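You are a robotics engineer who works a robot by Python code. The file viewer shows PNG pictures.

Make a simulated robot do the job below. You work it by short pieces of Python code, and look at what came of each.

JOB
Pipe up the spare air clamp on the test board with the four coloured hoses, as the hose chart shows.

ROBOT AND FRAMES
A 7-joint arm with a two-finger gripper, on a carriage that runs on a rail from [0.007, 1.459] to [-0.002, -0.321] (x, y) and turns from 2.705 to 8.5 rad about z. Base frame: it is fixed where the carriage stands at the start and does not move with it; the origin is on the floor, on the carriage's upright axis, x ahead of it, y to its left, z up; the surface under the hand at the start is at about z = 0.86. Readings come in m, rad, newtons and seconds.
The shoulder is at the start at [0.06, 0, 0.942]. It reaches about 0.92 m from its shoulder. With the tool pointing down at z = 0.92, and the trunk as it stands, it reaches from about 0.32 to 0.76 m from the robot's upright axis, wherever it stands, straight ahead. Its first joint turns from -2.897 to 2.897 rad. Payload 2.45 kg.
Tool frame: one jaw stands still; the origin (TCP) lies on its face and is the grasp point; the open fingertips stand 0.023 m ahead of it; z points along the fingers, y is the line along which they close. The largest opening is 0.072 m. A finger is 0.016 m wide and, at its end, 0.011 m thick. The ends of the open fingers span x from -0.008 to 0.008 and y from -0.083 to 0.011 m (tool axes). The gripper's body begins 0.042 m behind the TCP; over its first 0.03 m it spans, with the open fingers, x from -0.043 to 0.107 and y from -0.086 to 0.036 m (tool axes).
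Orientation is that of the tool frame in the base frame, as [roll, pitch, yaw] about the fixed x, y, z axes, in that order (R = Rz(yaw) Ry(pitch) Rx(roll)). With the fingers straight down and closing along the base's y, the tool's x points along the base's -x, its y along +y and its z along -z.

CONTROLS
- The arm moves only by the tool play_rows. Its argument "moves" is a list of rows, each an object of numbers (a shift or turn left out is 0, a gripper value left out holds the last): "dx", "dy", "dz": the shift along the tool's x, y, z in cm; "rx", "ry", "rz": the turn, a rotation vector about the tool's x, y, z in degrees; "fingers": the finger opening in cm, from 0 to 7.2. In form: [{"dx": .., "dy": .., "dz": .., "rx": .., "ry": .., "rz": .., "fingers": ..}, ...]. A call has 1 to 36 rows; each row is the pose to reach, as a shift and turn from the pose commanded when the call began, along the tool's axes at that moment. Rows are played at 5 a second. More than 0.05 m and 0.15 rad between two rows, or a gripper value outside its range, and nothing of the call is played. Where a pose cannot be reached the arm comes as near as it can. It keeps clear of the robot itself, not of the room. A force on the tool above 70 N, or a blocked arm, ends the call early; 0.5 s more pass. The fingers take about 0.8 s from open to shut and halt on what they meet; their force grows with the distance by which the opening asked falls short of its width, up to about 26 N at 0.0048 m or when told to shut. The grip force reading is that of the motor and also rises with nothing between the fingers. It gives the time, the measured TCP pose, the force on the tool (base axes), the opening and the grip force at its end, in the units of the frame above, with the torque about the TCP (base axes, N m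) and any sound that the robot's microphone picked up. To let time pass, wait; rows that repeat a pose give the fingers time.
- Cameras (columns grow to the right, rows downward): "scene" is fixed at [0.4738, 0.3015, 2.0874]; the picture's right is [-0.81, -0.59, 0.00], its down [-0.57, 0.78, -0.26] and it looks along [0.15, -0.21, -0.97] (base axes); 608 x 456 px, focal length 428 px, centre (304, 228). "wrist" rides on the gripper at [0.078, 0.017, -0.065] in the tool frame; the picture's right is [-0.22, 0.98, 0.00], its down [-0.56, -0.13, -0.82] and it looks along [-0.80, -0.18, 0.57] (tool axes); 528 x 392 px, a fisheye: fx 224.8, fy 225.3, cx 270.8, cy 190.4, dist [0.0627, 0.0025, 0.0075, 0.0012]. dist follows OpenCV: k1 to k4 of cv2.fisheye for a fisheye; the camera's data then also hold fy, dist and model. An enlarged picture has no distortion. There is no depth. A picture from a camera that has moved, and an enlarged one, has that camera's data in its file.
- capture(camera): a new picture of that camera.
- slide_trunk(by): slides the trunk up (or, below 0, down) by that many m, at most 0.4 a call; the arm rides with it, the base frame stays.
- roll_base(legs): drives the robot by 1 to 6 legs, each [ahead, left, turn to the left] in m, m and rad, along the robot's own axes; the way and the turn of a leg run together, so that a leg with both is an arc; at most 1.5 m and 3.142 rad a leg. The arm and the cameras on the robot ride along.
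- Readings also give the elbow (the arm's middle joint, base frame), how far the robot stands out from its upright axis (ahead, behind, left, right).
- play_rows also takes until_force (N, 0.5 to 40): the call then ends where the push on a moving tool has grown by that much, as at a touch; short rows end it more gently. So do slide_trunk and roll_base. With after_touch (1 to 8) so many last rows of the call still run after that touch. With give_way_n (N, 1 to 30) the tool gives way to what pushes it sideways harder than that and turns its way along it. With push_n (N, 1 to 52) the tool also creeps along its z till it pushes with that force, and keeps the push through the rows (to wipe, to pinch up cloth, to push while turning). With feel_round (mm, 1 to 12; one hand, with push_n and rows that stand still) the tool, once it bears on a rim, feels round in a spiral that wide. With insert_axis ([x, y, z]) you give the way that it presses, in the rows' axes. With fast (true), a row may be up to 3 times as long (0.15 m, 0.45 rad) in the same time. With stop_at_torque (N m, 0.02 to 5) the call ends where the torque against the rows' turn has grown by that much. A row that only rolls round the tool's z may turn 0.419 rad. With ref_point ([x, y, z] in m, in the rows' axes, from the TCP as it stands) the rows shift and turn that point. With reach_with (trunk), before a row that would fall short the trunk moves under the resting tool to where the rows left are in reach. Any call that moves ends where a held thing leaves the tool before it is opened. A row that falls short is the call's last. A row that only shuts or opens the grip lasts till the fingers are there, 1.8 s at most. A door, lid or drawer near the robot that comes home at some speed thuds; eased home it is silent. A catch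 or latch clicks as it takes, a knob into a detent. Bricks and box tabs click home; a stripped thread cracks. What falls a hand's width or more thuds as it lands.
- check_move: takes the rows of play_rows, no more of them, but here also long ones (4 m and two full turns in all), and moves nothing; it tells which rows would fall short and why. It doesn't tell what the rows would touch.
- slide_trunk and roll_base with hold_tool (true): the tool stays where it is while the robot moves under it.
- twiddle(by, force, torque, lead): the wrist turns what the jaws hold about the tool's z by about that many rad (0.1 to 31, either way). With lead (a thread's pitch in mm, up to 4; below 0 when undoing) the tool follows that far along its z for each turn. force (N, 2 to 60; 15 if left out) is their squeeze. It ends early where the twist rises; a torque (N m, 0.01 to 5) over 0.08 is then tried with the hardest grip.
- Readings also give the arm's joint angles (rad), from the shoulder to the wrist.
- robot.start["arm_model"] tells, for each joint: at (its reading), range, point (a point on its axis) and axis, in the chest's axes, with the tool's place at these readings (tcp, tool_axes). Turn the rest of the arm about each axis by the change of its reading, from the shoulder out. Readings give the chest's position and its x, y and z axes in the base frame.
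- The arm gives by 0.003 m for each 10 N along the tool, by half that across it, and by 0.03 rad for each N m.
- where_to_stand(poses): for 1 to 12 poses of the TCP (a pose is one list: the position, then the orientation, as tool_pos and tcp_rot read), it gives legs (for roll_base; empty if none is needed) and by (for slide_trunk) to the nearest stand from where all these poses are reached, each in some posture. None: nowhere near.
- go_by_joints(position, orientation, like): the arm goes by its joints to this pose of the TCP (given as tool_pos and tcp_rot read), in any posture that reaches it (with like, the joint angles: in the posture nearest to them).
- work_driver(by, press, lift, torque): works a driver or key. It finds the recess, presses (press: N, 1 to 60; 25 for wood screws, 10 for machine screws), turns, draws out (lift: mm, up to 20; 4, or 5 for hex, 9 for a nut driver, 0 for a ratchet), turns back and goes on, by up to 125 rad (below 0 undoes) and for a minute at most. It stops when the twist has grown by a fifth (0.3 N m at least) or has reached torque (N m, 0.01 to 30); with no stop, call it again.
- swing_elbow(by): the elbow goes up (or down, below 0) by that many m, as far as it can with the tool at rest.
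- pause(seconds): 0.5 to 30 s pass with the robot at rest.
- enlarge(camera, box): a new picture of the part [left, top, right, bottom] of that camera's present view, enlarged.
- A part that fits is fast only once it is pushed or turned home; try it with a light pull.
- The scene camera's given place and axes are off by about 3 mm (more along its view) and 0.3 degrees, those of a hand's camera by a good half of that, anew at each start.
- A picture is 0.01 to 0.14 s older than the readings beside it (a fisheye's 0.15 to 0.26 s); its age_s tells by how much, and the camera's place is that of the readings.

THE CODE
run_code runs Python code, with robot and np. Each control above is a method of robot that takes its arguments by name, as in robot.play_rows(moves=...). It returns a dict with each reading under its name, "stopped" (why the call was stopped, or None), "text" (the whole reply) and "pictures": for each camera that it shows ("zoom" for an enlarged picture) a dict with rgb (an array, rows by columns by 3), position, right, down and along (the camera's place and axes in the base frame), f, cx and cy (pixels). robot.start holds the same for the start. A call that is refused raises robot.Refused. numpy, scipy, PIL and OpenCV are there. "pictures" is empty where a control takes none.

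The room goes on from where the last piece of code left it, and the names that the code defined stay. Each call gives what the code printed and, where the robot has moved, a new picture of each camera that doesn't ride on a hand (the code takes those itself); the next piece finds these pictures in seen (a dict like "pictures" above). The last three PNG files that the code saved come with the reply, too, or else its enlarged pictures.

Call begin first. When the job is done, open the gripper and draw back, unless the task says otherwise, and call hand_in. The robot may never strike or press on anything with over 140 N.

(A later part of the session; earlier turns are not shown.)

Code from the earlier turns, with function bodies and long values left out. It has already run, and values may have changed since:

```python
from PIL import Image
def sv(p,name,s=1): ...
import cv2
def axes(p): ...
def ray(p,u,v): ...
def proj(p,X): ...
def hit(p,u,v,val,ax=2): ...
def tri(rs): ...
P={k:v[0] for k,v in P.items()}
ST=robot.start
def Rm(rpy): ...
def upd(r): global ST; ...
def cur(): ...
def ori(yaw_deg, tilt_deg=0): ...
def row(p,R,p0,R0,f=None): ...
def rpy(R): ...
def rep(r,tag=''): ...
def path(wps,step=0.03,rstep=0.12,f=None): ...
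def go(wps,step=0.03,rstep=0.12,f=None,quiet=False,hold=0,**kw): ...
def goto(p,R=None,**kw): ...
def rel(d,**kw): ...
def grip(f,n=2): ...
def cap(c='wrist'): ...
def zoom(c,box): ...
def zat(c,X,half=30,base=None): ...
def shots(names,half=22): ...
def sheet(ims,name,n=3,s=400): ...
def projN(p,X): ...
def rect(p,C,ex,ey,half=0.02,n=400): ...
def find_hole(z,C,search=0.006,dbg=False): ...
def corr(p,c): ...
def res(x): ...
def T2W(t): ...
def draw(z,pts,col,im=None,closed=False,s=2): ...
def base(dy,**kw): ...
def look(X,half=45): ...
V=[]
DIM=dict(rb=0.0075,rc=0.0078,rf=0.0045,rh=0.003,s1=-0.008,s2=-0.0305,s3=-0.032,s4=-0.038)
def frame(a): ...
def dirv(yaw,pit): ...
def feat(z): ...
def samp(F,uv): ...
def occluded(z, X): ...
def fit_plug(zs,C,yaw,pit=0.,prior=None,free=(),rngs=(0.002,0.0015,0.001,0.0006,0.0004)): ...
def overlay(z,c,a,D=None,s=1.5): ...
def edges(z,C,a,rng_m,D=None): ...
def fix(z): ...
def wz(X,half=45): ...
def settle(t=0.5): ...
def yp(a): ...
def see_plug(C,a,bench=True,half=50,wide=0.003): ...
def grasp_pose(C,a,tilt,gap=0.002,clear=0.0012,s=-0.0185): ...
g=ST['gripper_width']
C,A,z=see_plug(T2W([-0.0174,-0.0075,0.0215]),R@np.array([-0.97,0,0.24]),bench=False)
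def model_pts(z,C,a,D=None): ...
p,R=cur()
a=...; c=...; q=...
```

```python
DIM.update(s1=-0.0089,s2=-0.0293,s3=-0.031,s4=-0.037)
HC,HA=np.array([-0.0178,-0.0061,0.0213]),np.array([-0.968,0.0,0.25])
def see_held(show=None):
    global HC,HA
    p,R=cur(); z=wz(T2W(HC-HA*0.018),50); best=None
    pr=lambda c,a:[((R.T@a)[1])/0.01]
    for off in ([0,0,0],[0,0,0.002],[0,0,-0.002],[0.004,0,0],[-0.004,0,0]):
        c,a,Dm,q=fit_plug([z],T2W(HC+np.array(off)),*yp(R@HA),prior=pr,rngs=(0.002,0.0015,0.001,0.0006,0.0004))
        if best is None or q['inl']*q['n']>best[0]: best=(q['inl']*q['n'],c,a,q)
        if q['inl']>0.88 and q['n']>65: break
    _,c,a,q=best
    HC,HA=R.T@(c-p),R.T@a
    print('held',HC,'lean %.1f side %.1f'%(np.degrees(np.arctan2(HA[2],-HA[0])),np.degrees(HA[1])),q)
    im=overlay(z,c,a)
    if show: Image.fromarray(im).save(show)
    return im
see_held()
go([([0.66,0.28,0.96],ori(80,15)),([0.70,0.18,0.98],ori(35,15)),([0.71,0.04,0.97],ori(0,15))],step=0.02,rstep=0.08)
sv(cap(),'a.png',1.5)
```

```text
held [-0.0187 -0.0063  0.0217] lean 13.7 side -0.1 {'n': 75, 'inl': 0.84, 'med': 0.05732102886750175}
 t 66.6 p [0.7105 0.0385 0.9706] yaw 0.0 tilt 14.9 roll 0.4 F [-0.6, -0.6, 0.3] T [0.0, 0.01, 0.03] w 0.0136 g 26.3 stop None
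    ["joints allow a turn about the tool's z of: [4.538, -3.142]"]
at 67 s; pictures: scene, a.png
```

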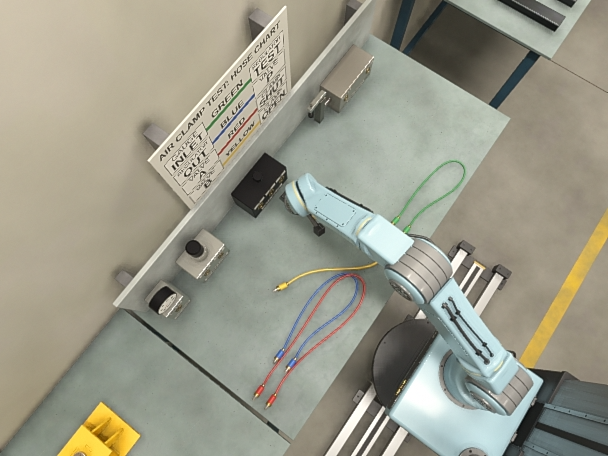

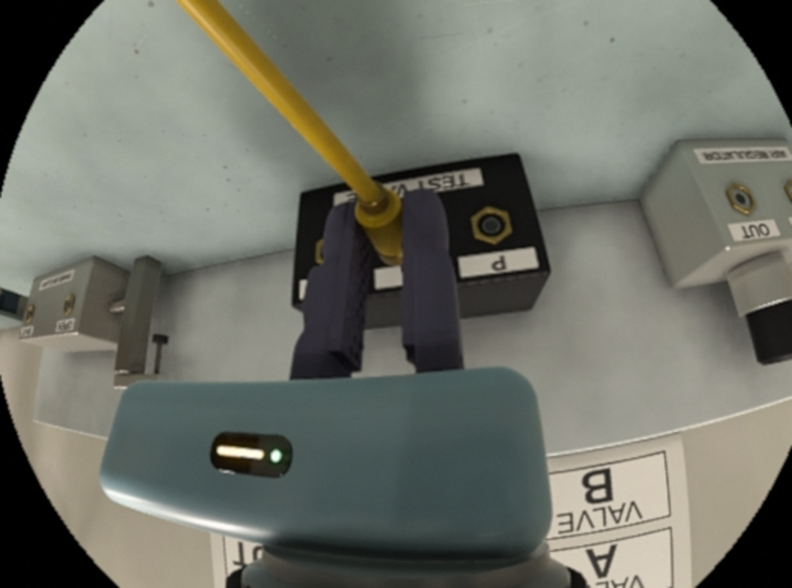

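```python
go([([0.73,-0.05,0.97],ori(-35,15)),([0.73,-0.10,0.97],ori(-45,15))],step=0.02,rstep=0.08)
base(-0.2)
sv(zoom('scene',[250,80,480,310]),'a.png',1.5)
```

```text
t 69.5 p [ 0.7297 -0.0992  0.9705] yaw -44.6 tilt 15.3 roll -0.1 F [0.5, 0.2, -0.4] T [-0.03, -0.03, 0.0] w 0.0136 g 26.0 stop None
    ["joints allow a turn about the tool's z of: [3.665, -3.491]"]
base t 71.5 p [ 0.7299 -0.3015  0.9703] yaw -44.5 tilt 15.3 roll -0.3 F [0.8, 0.3, 0.0] T [-0.01, 0.0, -0.02] w 0.0136 g 25.7 stop None
  base at [-0.0024, -0.0829, -0.001]
at 71 s; pictures: scene, a.png
```

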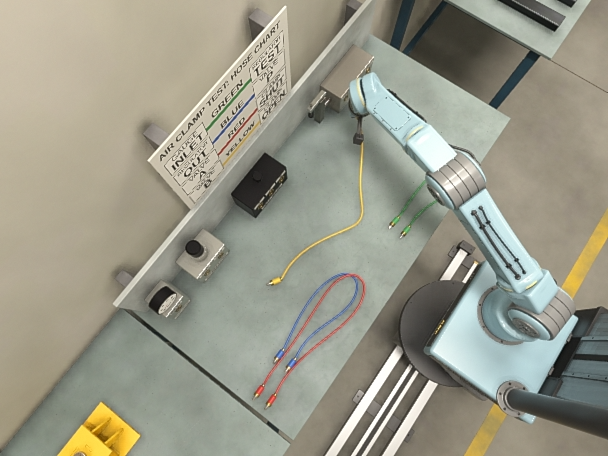

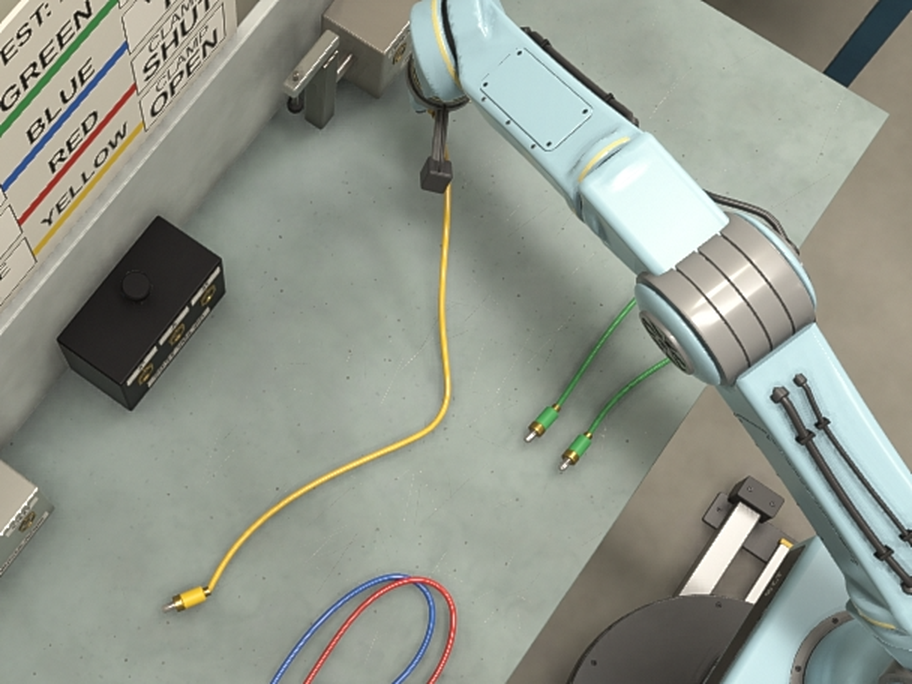

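```python
goto([0.72,-0.17,0.97],ori(-20,15),step=0.02)
base(-0.19)
def plug_pose(Ct,yaw=0.):
    # tool pose that puts the held plug's collar centre at Ct, its axis level along the heading
    lean=np.degrees(np.arctan2(HA[2],-HA[0])); R=ori(yaw,lean); return np.array(Ct)-R@HC,R
def see_port(k,search=0.008):
    z=wz(P[k],32); X,s,im=find_hole(z,P[k],search); print('port',k,X,'score %.1f'%s); return X,s,im,z
see_held()
p,R=plug_pose(P['OPEN']+[-0.035,0.0,0.03]); goto(p,R,step=0.015,hold=2); settle()
im0=see_held(); X,s,im,z=see_port('OPEN'); sheet([im0,im,z,cap()],'a.png',2,600); print(ST['joint angles'])
```

```text
t 73.4 p [ 0.7203 -0.1698  0.9703] yaw -19.9 tilt 15.1 roll -0.0 F [0.1, -0.9, -1.2] T [0.0, -0.02, -0.03] w 0.0136 g 26.0 stop None
    ["joints allow a turn about the tool's z of: [4.014, -3.491]"]
base t 75.2 p [ 0.7187 -0.363   0.97  ] yaw -20.1 tilt 15.0 roll -0.1 F [0.8, 0.1, -0.8] T [0.0, 0.0, -0.01] w 0.0136 g 25.9 stop None
  base at [-0.0002, -0.279, -0.004]
held [-0.0186 -0.0063  0.0217] lean 14.1 side -0.0 {'n': 70, 'inl': 0.9428571428571428, 'med': 0.057738646929798375}
 t 76.5 p [ 0.7381 -0.3458  0.9646] yaw 0.1 tilt 14.1 roll 0.3 F [0.5, -0.3, -0.3] T [-0.03, -0.03, 0.02] w 0.0136 g 26.0 stop None
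    ['mean force: [0.13, 0.1, -0.19]', "joints allow a turn about the tool's z of: [4.363, -2.967]"]
held [-0.0182 -0.0061  0.0215] lean 14.3 side -0.0 {'n': 75, 'inl': 0.8533333333333334, 'med': 0.06025719395965004}
port OPEN [ 0.797  -0.3464  0.9128] score -5.0
[0.087, 0.89, -0.037, 1.203, -0.169, 0.941, -0.407]
at 77 s; pictures: scene, a.png
```

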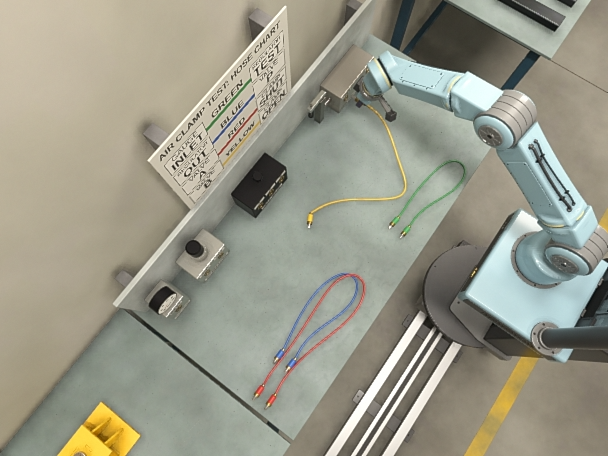

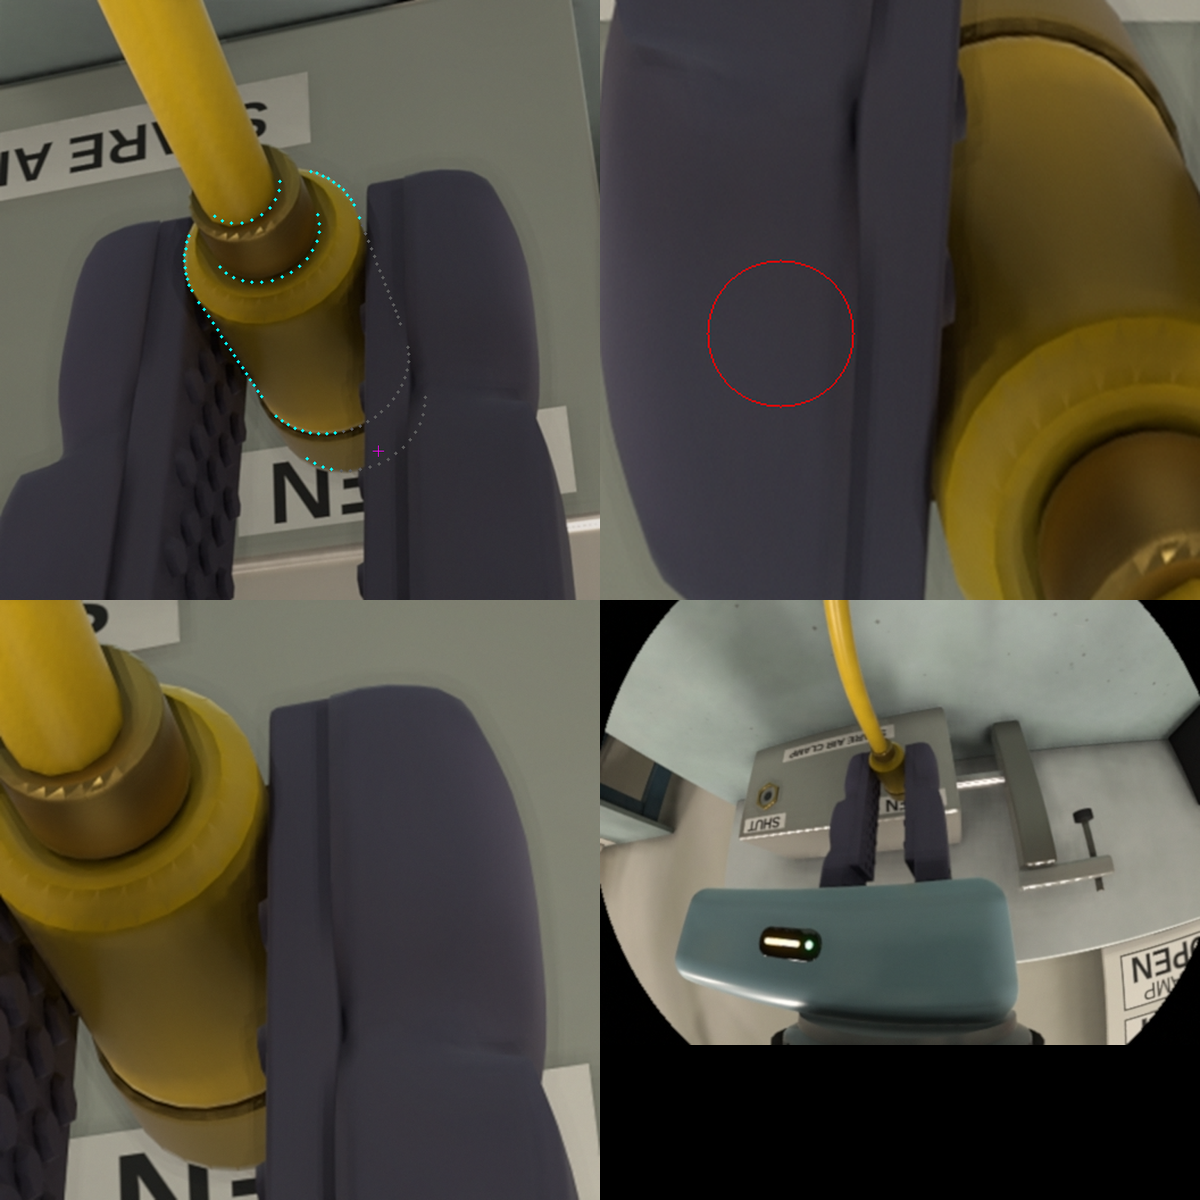

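```python
p,R=plug_pose(P['OPEN']+[-0.04,0.012,-0.004]); goto(p,R,step=0.015,hold=2); settle()
im0=see_held(); X,s,im,z=see_port('OPEN'); sheet([im0,im,z,cap()],'a.png',2,600)
X2,s2,im2,z2=see_port('SHUT'); Image.fromarray(im2).save('b.png')
```

```text
t 78.3 p [ 0.7349 -0.338   0.9264] yaw -0.2 tilt 14.4 roll -0.3 F [0.1, -0.9, -0.4] T [0.02, -0.02, -0.05] w 0.0136 g 26.3 stop None
    ['mean force: [0.37, -0.19, -0.72]', "joints allow a turn about the tool's z of: [4.189, -3.142]"]
held [-0.0182 -0.0061  0.0214] lean 14.3 side 0.0 {'n': 75, 'inl': 0.88, 'med': 0.06331176221008293}
port OPEN [ 0.797  -0.3549  0.9157] score 29.1
port SHUT [ 0.797  -0.477   0.9158] score 47.3
at 79 s; pictures: scene, a.png, b.png
```

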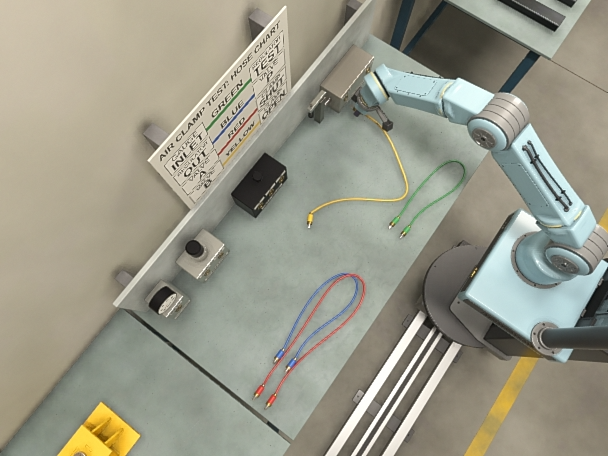

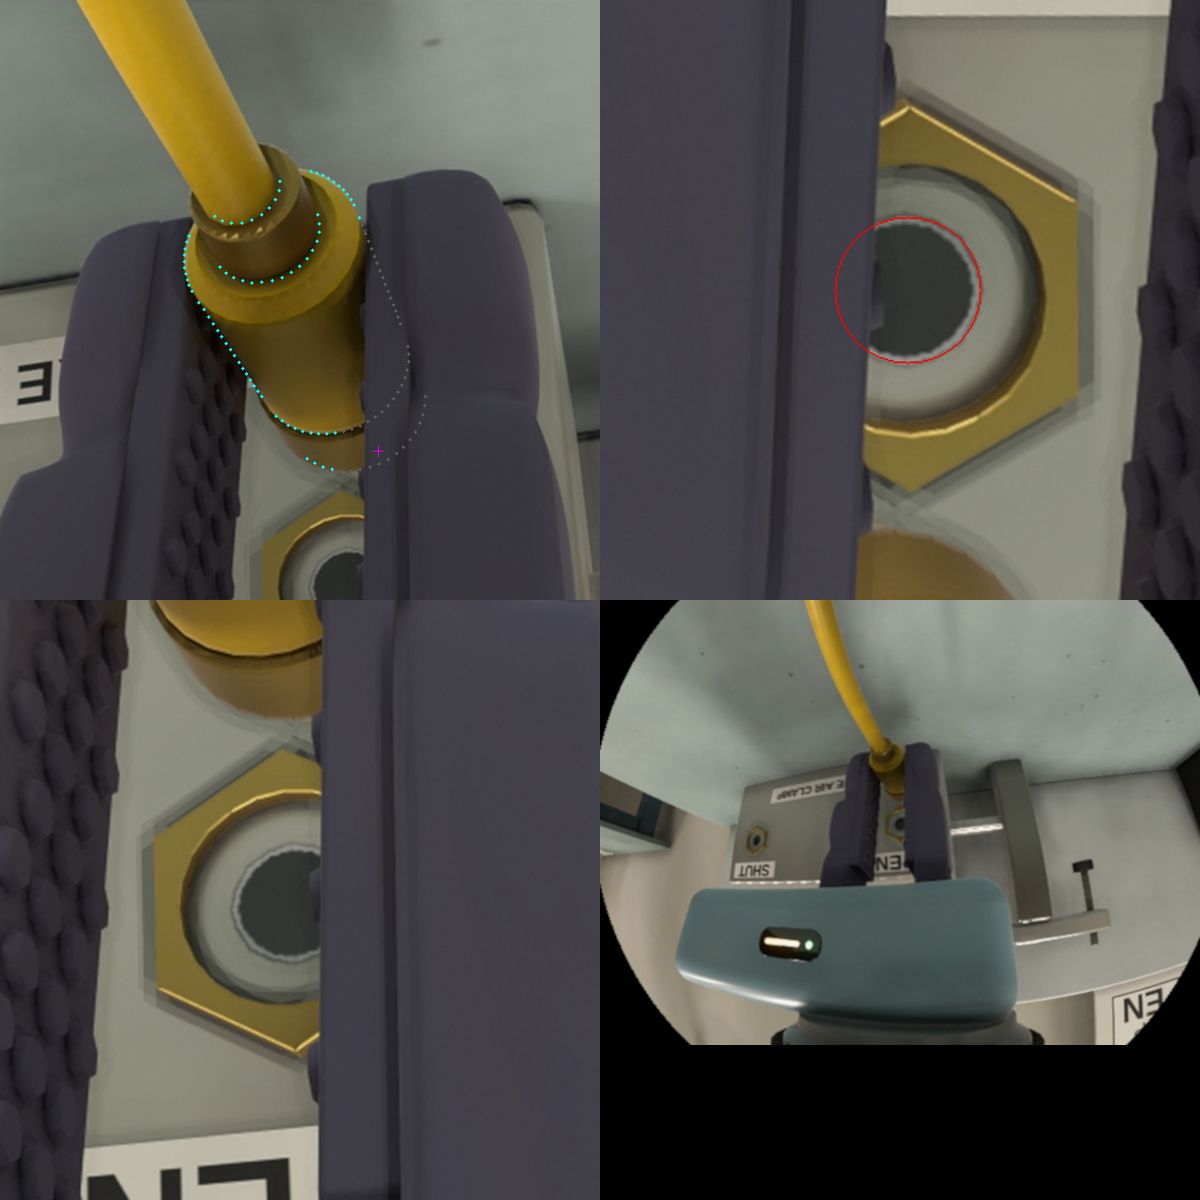

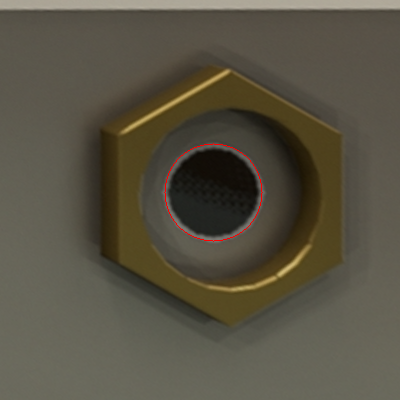

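```python
def face(z,X0,half=0.04,n=400):
    C=np.array(X0)+[0,0,0.008]; s=(np.arange(n)-n/2)*2*half/n
    X=C+s[None,:,None]*np.array([0,-1,0])+s[:,None,None]*np.array([0,0,-1]); im=rect(z,C,[0,-1,0],[0,0,-1],half,n)
    Xf=X.reshape(-1,3); o=z['tR'].T@(z['position']-z['tp']); Xt=(Xf-z['tp'])@z['tR']; d=Xt-o; m=np.zeros(len(Xf),bool)
    for lo,hi in (([-0.010,-0.001,-0.045],[0.010,0.0155,0.025]),([-0.010,-z['g']-0.016,-0.045],[0.010,-z['g']+0.0005,0.025]),([-0.024,-0.09,-0.08],[0.024,0.04,-0.040])):
        t0=(np.array(lo)-o)/d; t1=(np.array(hi)-o)/d; m|=np.minimum(t0,t1).max(1)<np.maximum(t0,t1).min(1)
    dn=d/np.linalg.norm(d,axis=1)[:,None]
    for s_,r_ in [(s_,0.0095) for s_ in np.linspace(-0.06,-0.004,20)]+[(0.006,0.005),(0.011,0.005)]:
        m|=np.linalg.norm(np.cross(HC+HA*s_-o,dn),axis=1)<r_
    uv=projN(z,Xf); m|=(uv.min(1)<3)|(uv.max(1)>z['rgb'].shape[0]-3)
    m|=(Xf[:,2]>X0[2]+0.036)|(Xf[:,2]<X0[2]-0.016)
    return im,~m.reshape(n,n)
def register(zr,zc,X0,rng=25):
    (a,ma),(b,mb)=face(zr,X0),face(zc,X0)
    def gr(im):
        g=cv2.GaussianBlur(np.log(im.astype(np.float32).mean(2)+25),(0,0),1.5); return np.stack(np.gradient(g),-1)
    er=lambda m:cv2.erode(m.astype(np.uint8),np.ones((7,7),np.uint8)).astype(np.float32)
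    ma2,mb2=er(ma),er(mb); ga,gb=gr(a)*ma2[...,None],gr(b)*mb2[...,None]
    from scipy.signal import fftconvolve
    cc=lambda u,v:fftconvolve(v,u[::-1,::-1],'full')[399-rng:400+rng,399-rng:400+rng]
    num=cc(ga[...,0],gb[...,0])+cc(ga[...,1],gb[...,1]); den=np.sqrt(np.maximum(cc((ga**2).sum(2),mb2)*cc(ma2,(gb**2).sum(2)),1e-9))
    sc=num/den; j,i=np.unravel_index(sc.argmax(),sc.shape)
    sh=np.array([0,-(i-rng)*0.0002,-(j-rng)*0.0002])
    vis=np.concatenate([a*(0.35+0.65*ma[...,None]),b*(0.35+0.65*mb[...,None])],1).astype(np.uint8)
    return sh,float(sc.max()),vis
P['OPEN']=X.copy(); P['SHUT']=X2.copy()
zref=wz(X+[0,0,0.008],70)
p,R=plug_pose(X+[-0.019,0,0]); goto(p,R,step=0.008,hold=2); settle()
zc=wz(X+[0,0,0.008],70); sh,sc,vis=register(zref,zc,X); Image.fromarray(vis).resize((1400,700)).save('a.png')
print('shift',sh,sc,'plug-port',T2W(HC)-(X+sh),'axis',cur()[1]@HA)
```

```text
t 80.0 p [ 0.755  -0.3473  0.9309] yaw -0.2 tilt 14.4 roll -0.3 F [-0.2, 0.5, -0.6] T [-0.04, 0.0, -0.01] w 0.0136 g 26.2 stop None
    ['mean force: [0.02, 0.06, -0.41]', "joints allow a turn about the tool's z of: [4.189, -2.967]"]
shift [ 0.      0.0014 -0.0006] 0.5433163046836853 plug-port [-0.0192 -0.0001 -0.0004] axis [ 1.     -0.0035  0.0017]
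at 81 s; pictures: scene, a.png
```

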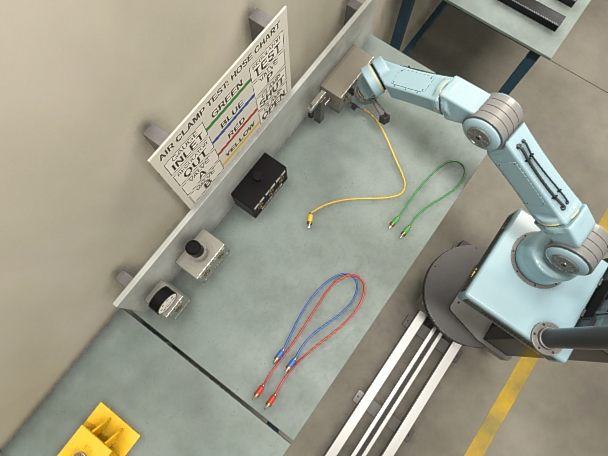

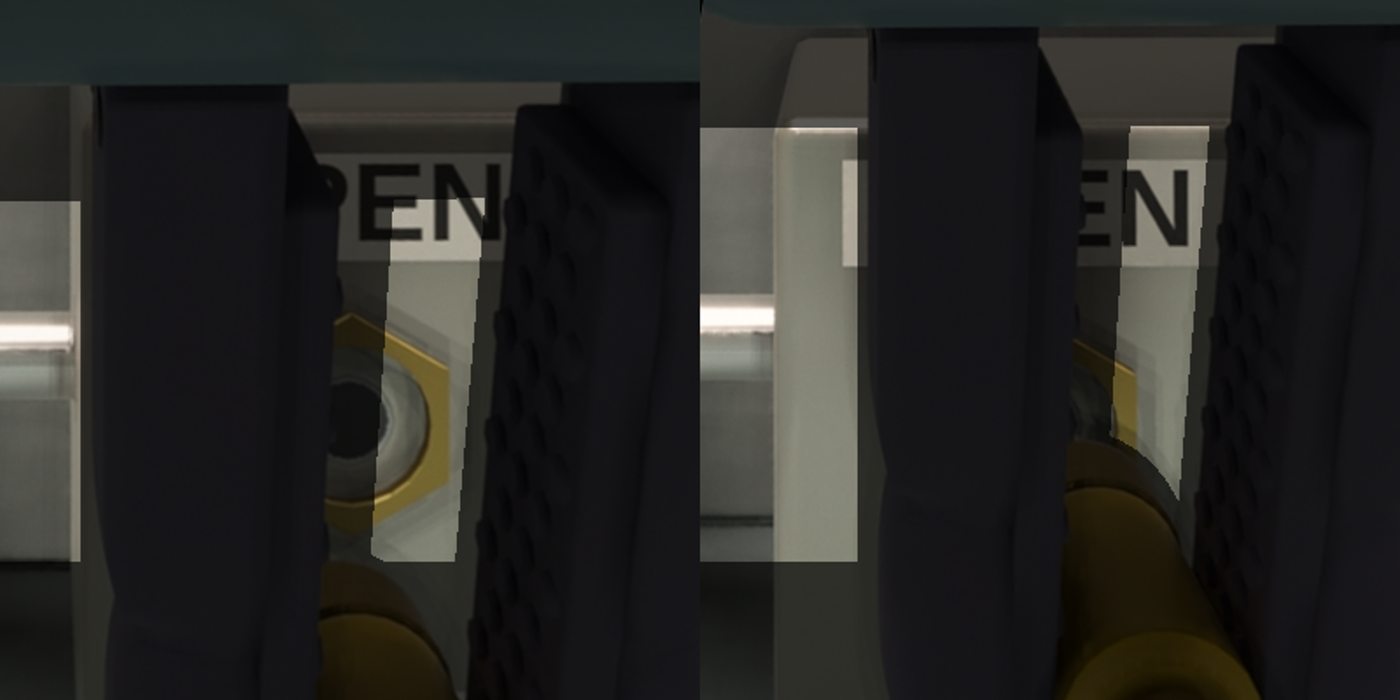

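```python
def along(d,step=0.002,**kw):
    # straight move along the held plug's axis, in the tool's own axes
    n=max(1,int(np.ceil(abs(d)/step))); hold=kw.pop('hold',0); a=HA/np.linalg.norm(HA)
    rows=[dict(zip(('dx','dy','dz'),map(float,a*d*min(i,n)/n*100))) for i in range(1,n+1+hold)]
    r=upd(robot.play_rows(moves=rows,**kw)); rep(r,'along'); print('    collar-port',T2W(HC)-PT); return r
PT=X+sh
r=along(0.019,until_force=6)
settle(); rep(ST); print(T2W(HC)-PT)
Image.fromarray(see_held()).save('a.png')
```

```text
along t 82.8 p [ 0.7643 -0.3496  0.931 ] yaw 0.4 tilt 13.9 roll 0.3 F [-0.5, 0.7, 0.2] T [-0.01, 0.01, -0.03] w 0.0136 g 26.2 stop stopped in row 8: the force on the tool changed by as much as was asked; the commanded pose now lies on the row's line, as far along as the tool got
    ["joints allow a turn about the tool's z of: [4.189, -2.967]", "stopped in row 8: the force on the tool changed by as much as was asked; the commanded pose now lies on the row's line, as far along as the tool got"]
    collar-port [-0.0098 -0.002  -0.0006]
 t 83.3 p [ 0.764  -0.3495  0.9306] yaw 0.3 tilt 14.6 roll 0.1 F [-1.1, 0.0, -0.8] T [0.0, 0.02, 0.0] w 0.0136 g 26.2 stop None
    ['mean force: [-0.2, 0.2, -0.18]']
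[-0.01   -0.002  -0.0007]
held [-0.0185 -0.0061  0.0212] lean 13.0 side 0.2 {'n': 75, 'inl': 0.84, 'med': 0.06868159725201518}
at 83 s; pictures: scene, a.png
```

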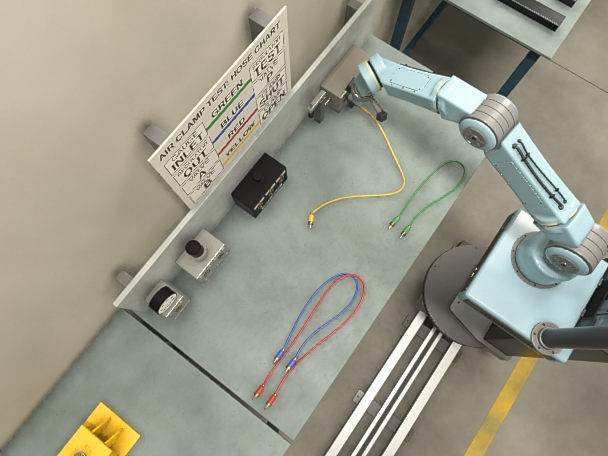

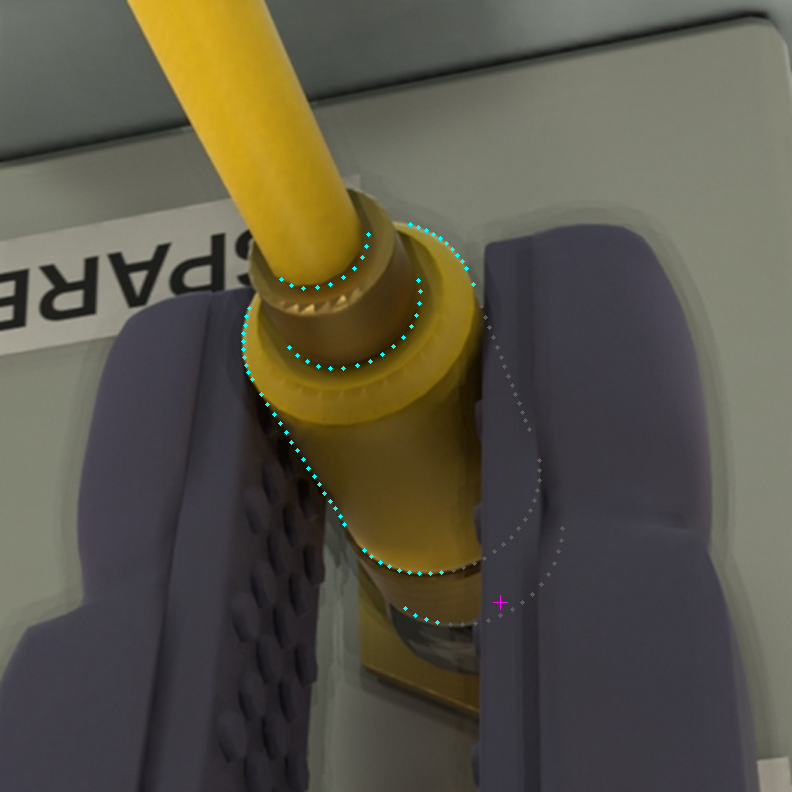

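```python
zc=wz(X+[0,0,0.008],70); sh,sc,vis=register(zref,zc,X); Image.fromarray(vis).resize((1400,700)).save('a.png')
print('shift',sh,sc,'plug-port',T2W(HC)-(X+sh)); PT=X+sh
AX=[float(v) for v in cur()[1].T@np.array([1.,0,0])]
r=upd(robot.play_rows(moves=[dict(dx=0.0)]*6,push_n=12,insert_axis=AX)); rep(r); print(T2W(HC)-PT)
Image.fromarray(see_held()).save('b.png')
```

```text
shift [ 0.     -0.001  -0.0016] 0.5797889232635498 plug-port [-0.0097  0.0004  0.0006]
 t 84.6 p [ 0.7668 -0.3489  0.9311] yaw 0.1 tilt 14.0 roll 0.2 F [-11.3, 0.9, -0.6] T [-0.01, 0.17, -0.06] w 0.0136 g 26.0 stop None
    ['mean force: [-6.29, 0.3, -0.13]', "joints allow a turn about the tool's z of: [4.014, -2.967]"]
[-0.0071  0.001   0.0009]
held [-0.0182 -0.006   0.0212] lean 13.7 side 0.2 {'n': 75, 'inl': 0.8933333333333333, 'med': 0.05880011709771003}
at 85 s; pictures: scene, a.png, b.png
```

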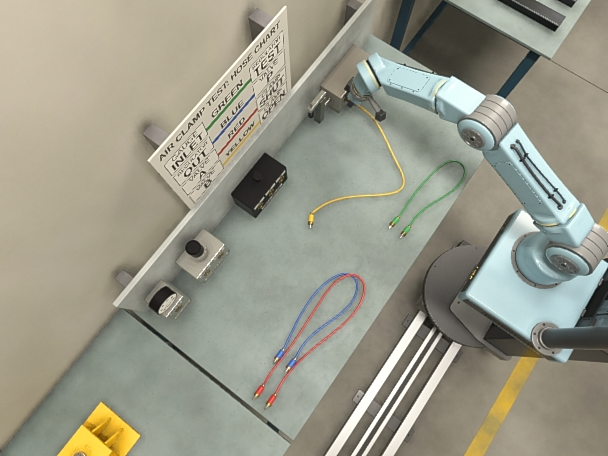

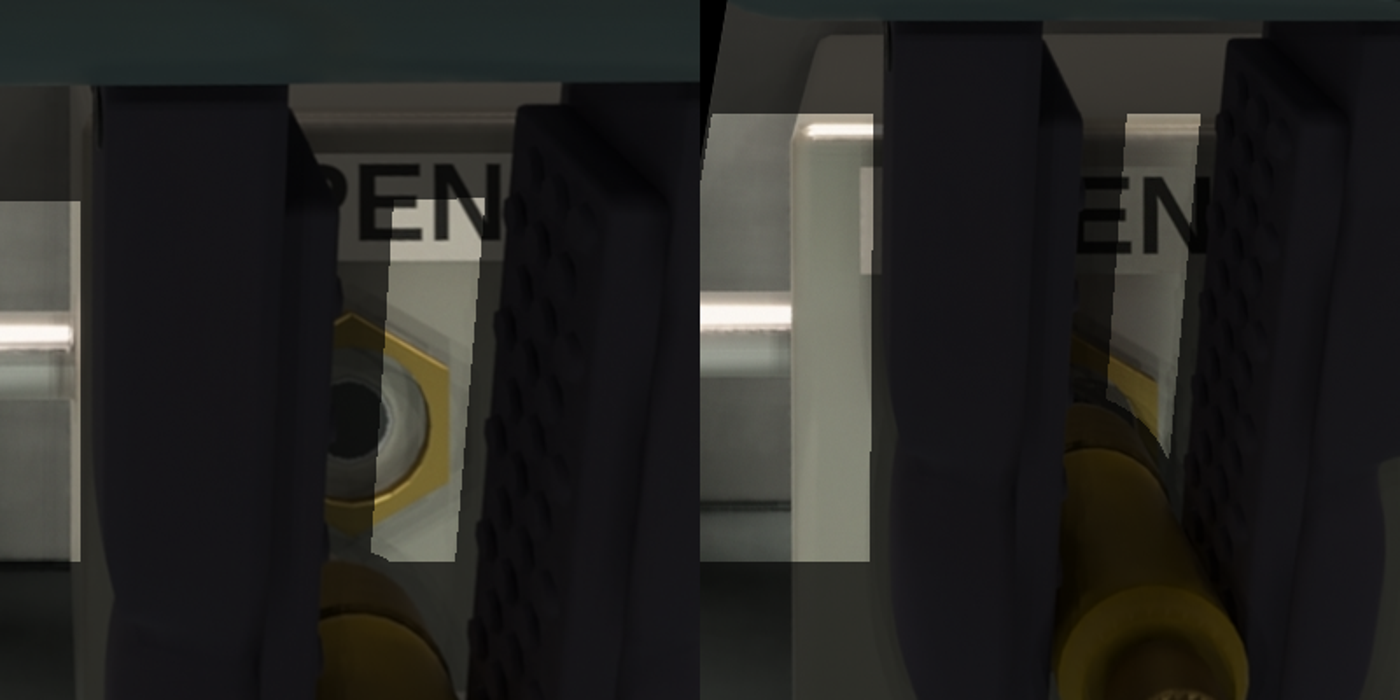

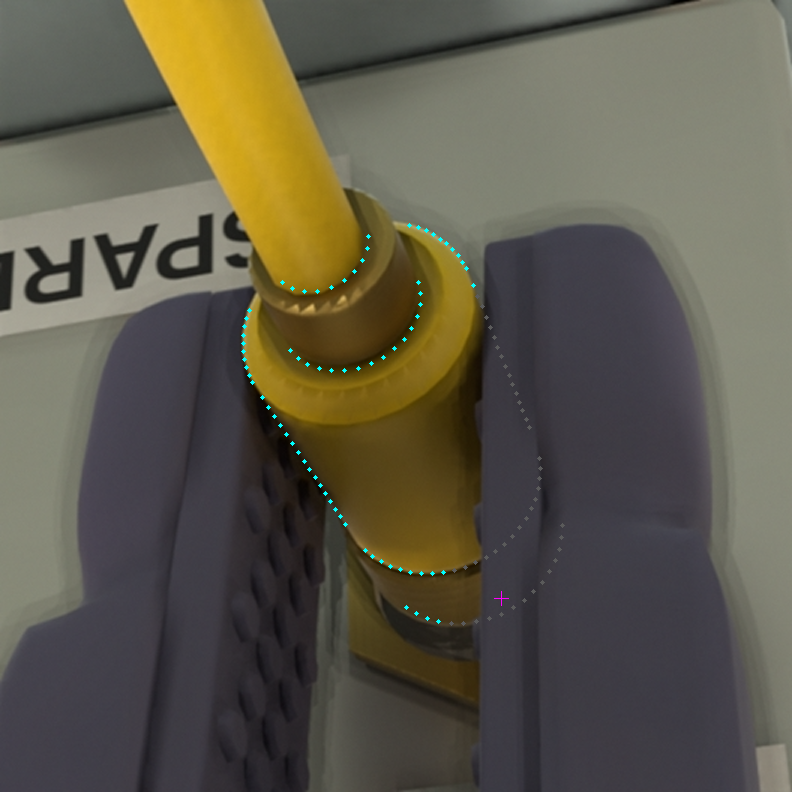

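```python
def push(n,rows=8):
    AX=[float(v) for v in cur()[1].T@np.array([1.,0,0])]
    r=upd(robot.play_rows(moves=[dict(dx=0.0)]*rows,push_n=n,insert_axis=AX)); rep(r,'push'); print('    collar-port',T2W(HC)-PT); return r
r=push(22)
Image.fromarray(see_held()).save('b.png')
```

```text
push t 86.4 p [ 0.7733 -0.3476  0.9306] yaw -0.1 tilt 13.6 roll 0.3 F [-19.3, 1.1, -0.4] T [-0.01, 0.35, -0.16] w 0.0136 g 26.0 stop None
    ['mean force: [-13.81, 0.62, 0.32]', "joints allow a turn about the tool's z of: [4.014, -2.967]", 'heard: snap']
    collar-port [-0.001   0.0023  0.0001]
held [-0.0182 -0.0061  0.0212] lean 13.6 side -0.1 {'n': 74, 'inl': 0.8918918918918919, 'med': 0.06056380529790988}
at 86 s; pictures: scene, b.png
```

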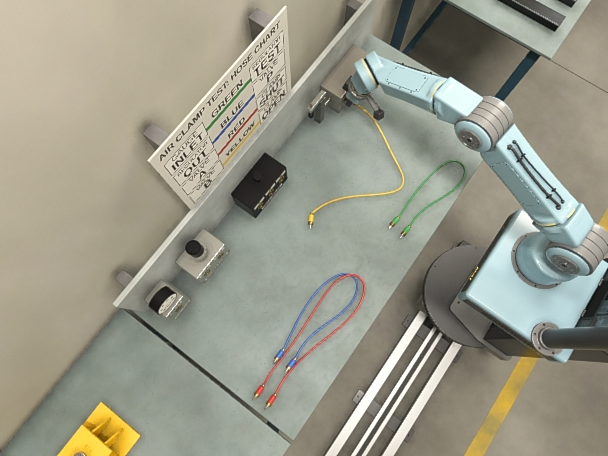

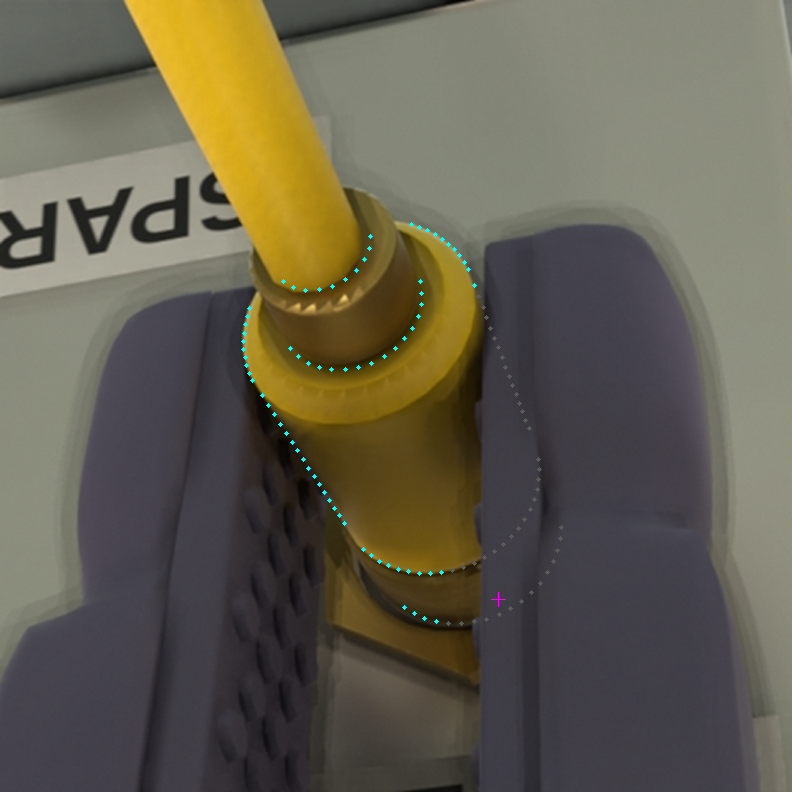

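```python
def fx(r):
    import re
    m=re.search(r'mean force: \[(.*?)\]',r['text']); return np.array([float(v) for v in m.group(1).split(',')]) if m else np.array(r['force'])
def pulltest(target=4.0):
    for i in range(8):
        F=fx(ST)[0] if i else ST['force'][0]
        if F>target: break
        d=min(0.0025,max(0.0006,(target+0.8-F)*0.00016))
        a=cur()[1].T@np.array([-1.,0,0])*d*100
        r=upd(robot.play_rows(moves=[dict(dx=float(a[0]),dy=float(a[1]),dz=float(a[2]))]*4))
        print('  back %.1f mm'%(d*1e3),'F',fx(r),'collar',(T2W(HC)-PT),[l for l in r['text'].split('\n') if 'heard' in l],r['stopped'])
    return fx(ST)
F=pulltest()
Image.fromarray(see_held()).save('b.png')
```

```text
back 2.5 mm F [-12.94   1.27   2.52] collar [-0.0011  0.0023  0.0001] [] None
  back 2.5 mm F [-6.27  1.57  1.77] collar [-0.0012  0.0022  0.0001] [] None
  back 1.8 mm F [ 0.12  0.23 -0.67] collar [-0.0012  0.0021  0.0001] [] None
  back 0.7 mm F [ 2.84  0.71 -0.15] collar [-0.0013  0.0022  0.0001] [] None
  back 0.6 mm F [ 4.82 -0.38  1.22] collar [-0.0022  0.0007  0.0019] [] None
held [-0.0181 -0.0061  0.0212] lean 13.7 side -0.2 {'n': 75, 'inl': 0.8666666666666667, 'med': 0.06069901800721898}
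at 91 s; pictures: scene, b.png
```

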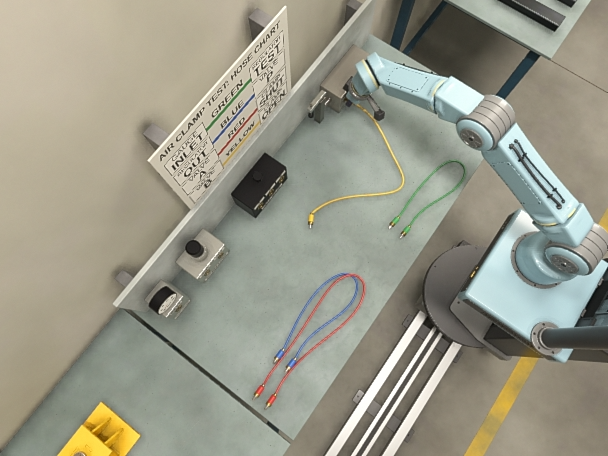

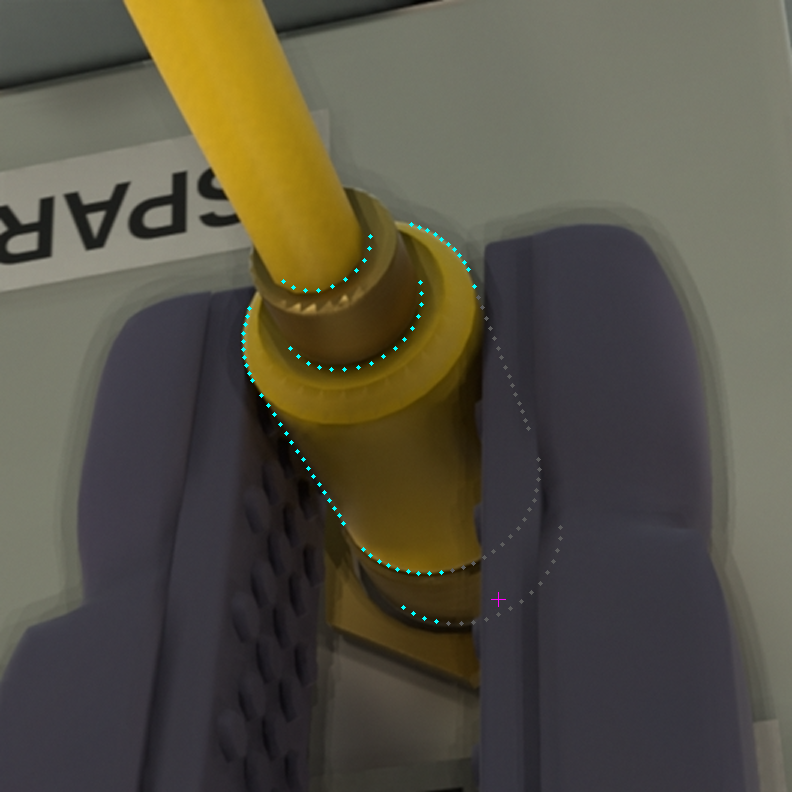

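```python
def release(op=2.4):
    F=fx(ST); rel([F[0]*0.00027,0,0],quiet=True,hold=1)
    grip(op,3)
    p,R=cur()
    go([(p+R@[0,0.0025,0],R),(p+R@[0,0.003,-0.02],R),(p+R@[0,0.003,-0.02]+[-0.015,0,0.045],R)],step=0.012)
release()
settle(); z=wz(P['OPEN']+[-0.02,0,0],50); sv(z,'a.png',1.5)
ZS=zoom('scene',[280,180,360,260]); sv(ZS,'b.png',1.5)
```

```text
grip t 92.4 p [ 0.773  -0.348   0.9311] yaw 0.3 tilt 14.3 roll 0.3 F [-0.3, 1.2, -0.4] T [0.01, 0.0, 0.0] w 0.0236 g 0.0 stop None
    ['mean force: [-0.22, 0.66, -0.08]', "joints allow a turn about the tool's z of: [4.014, -2.967]"]
 t 94.3 p [ 0.7528 -0.3456  0.9952] yaw 0.2 tilt 14.3 roll 0.1 F [0.0, 0.1, 0.5] T [0.02, 0.0, 0.01] w 0.0236 g 0.1 stop None
    ["joints allow a turn about the tool's z of: [4.189, -2.967]"]
at 95 s; pictures: scene, a.png, b.png
```

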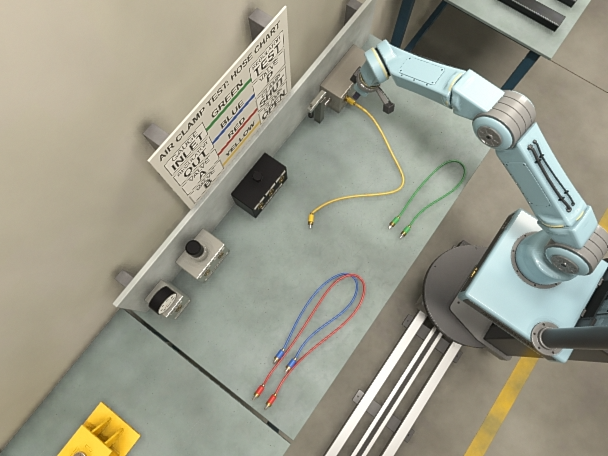

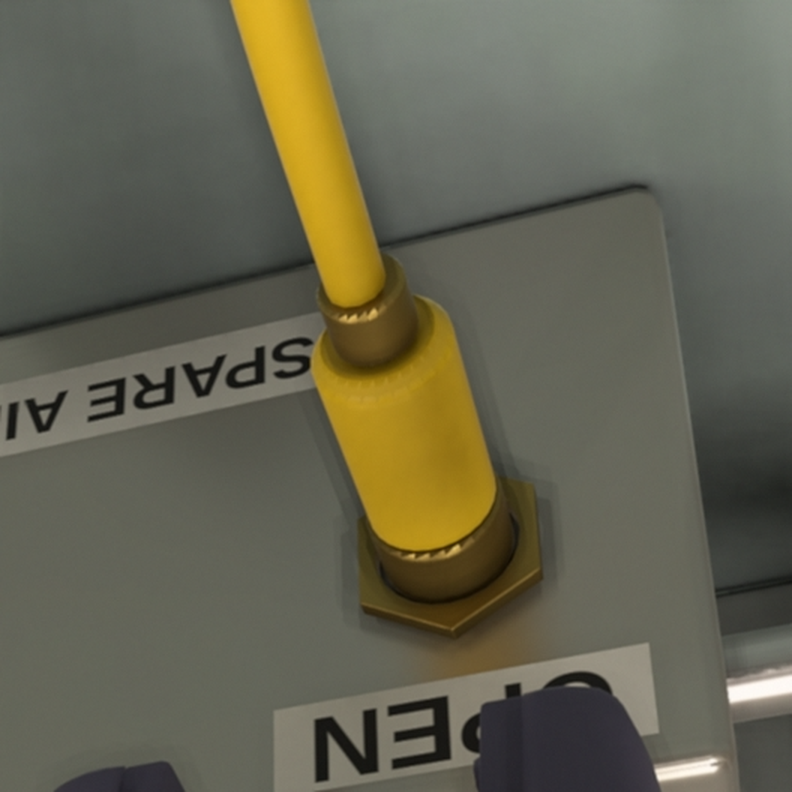

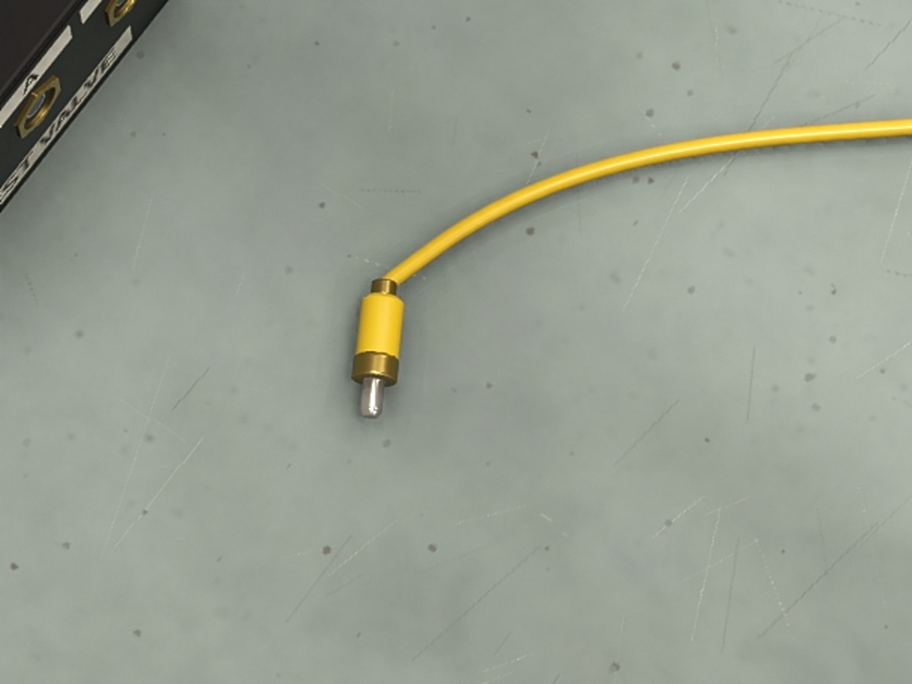

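```python
SOFF=np.array([0.0013,0.006,0])
def from_scene(z,tip,back,s=1.5):
    t=hit(z,tip[0]/s,tip[1]/s,0.868)+SOFF; b=hit(z,back[0]/s,back[1]/s,0.868)+SOFF
    a=(t-b)/np.linalg.norm(t-b); m=(t+b)/2; C=m+a*0.0115; C[2]=0.8685
    print('scene plug',C,'yaw %.1f len %.4f'%(np.degrees(yp(a)[0]),np.linalg.norm(t-b))); return C,a
def base_to(y,**kw): return base(y-ST['robot x, y, heading'][1],**kw)
def hover(C,A,tilt,op=2.6,h=0.035,gap=0.002):
    p,R=grasp_pose(C,A,tilt,gap=gap); p0,R0=cur()
    wps=[(p+[0,0,h],R)]
    if np.linalg.norm((p-p0)[:2])>0.03: wps=[(np.r_[p[:2],max(p0[2],0.97)],R)]+wps
    go(wps,f=op,hold=1); settle()
    C,A,z=see_plug(C,A); return C,A,overlay(z,C,A)
C,A=from_scene(ZS,(371,418),(385,281))
goto([0.70,-0.30,1.02],ori(20,15)); base_to(-0.03)
C,A,im=hover(C,A,15); Image.fromarray(im).save('a.png')
```

```text
scene plug [0.6567 0.0266 0.8685] yaw 120.3 len 0.0495
 t 95.8 p [ 0.7021 -0.3007  1.0198] yaw 20.2 tilt 15.0 roll -0.1 F [-0.6, -0.2, -0.6] T [0.0, -0.02, -0.04] w 0.0236 g 0.0 stop None
    ["joints allow a turn about the tool's z of: [5.236, -2.793]"]
base t 97.8 p [ 0.7023 -0.0593  1.0195] yaw 20.0 tilt 15.0 roll 0.0 F [0.1, 0.3, -0.4] T [0.05, 0.0, 0.0] w 0.0236 g 0.1 stop None
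  base at [-0.0042, -0.033, -0.006]
 t 102.1 p [0.6603 0.0024 0.9211] yaw 120.2 tilt 14.8 roll -0.0 F [0.3, -0.3, 0.5] T [-0.01, -0.03, 0.01] w 0.0262 g 0.1 stop None
    ["joints allow a turn about the tool's z of: [6.283, -0.873]"]
plug [0.6552 0.0251 0.868 ] yaw 119.6 pitch 0.3 | tool [-0.0077 -0.007   0.0574] [-0.9678 -0.0102  0.2514] {'n': 115, 'inl': 0.9652173913043478, 'med': 0.01870731026418138}
at 103 s; pictures: scene, a.png
```

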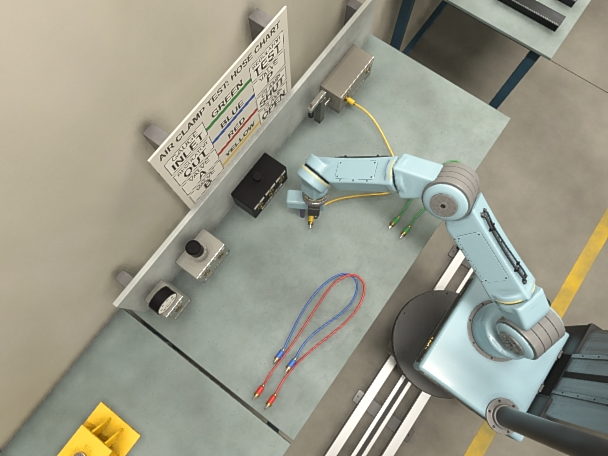

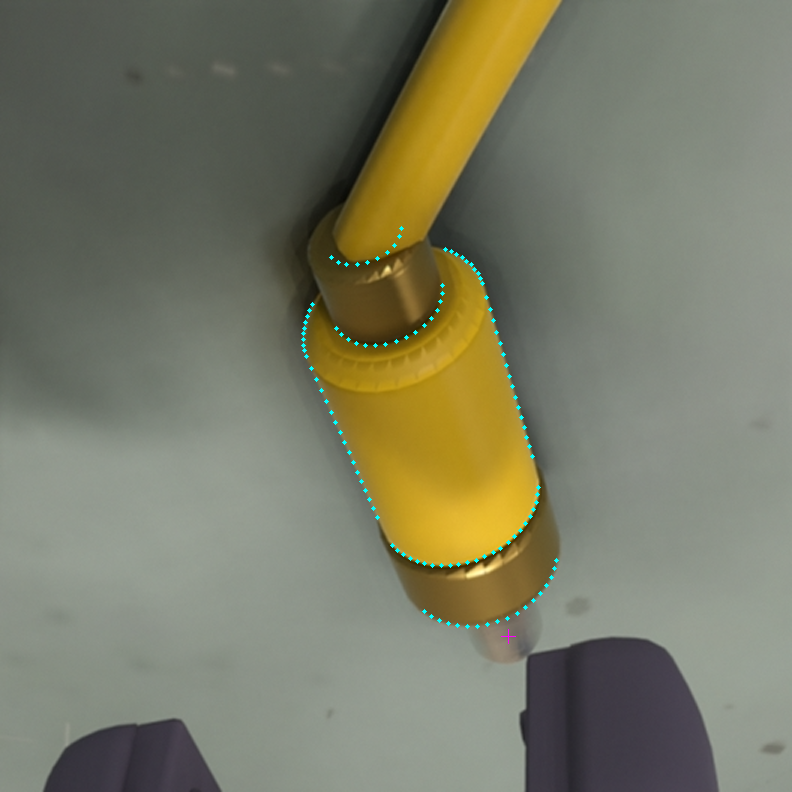

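```python
def descend(C,A,tilt,gap=0.0018):
    p,R=grasp_pose(C,A,tilt,gap=gap)
    goto(p+[0,0,0.019],R,step=0.01,quiet=True)
    p,R0=cur(); 
    r=rel([0,0,-0.024],step=0.003,until_force=2.5)
    settle(); p,R=cur()
    C,A,z=see_plug(C,A); Ct=R.T@(C-p); h=p[2]-(C[2]-0.0078)
    print('tcp above bench by the plug fit %.4f'%h); return C,A,overlay(z,C,A)
def close_lift(C,A,lift=0.03):
    global HC,HA
    p,R=cur(); HC=R.T@(C-p); HA=R.T@A; HC[1]=-0.0061; HA[1]=0; HA/=np.linalg.norm(HA)
    rel([0,0,0.0005],quiet=True)
    grip(1.75,2); grip(0,3)
    rel([0,0,lift],step=0.01,hold=1); settle(); return see_held()
C,A,im=descend(C,A,15)
Image.fromarray(im).save('a.png')
```

```text
t 105.7 p [0.6604 0.0006 0.8854] yaw 119.8 tilt 14.9 roll -0.0 F [0.3, -0.1, -0.2] T [-0.01, 0.01, -0.01] w 0.0262 g 0.1 stop stopped in row 9: the force on the tool changed by as much as was asked; the commanded pose now lies on the row's line, as far along as the tool got
    ["joints allow a turn about the tool's z of: [6.283, -0.873]", "stopped in row 9: the force on the tool changed by as much as was asked; the commanded pose now lies on the row's line, as far along as the tool got"]
plug [0.6549 0.0267 0.8684] yaw 119.7 pitch 1.1 | tool [-0.0192 -0.01    0.0218] [-0.971  -0.0031  0.2392] {'n': 87, 'inl': 0.9425287356321839, 'med': 0.03110556804144264}
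tcp above bench by the plug fit 0.0240
at 106 s; pictures: scene, a.png
```

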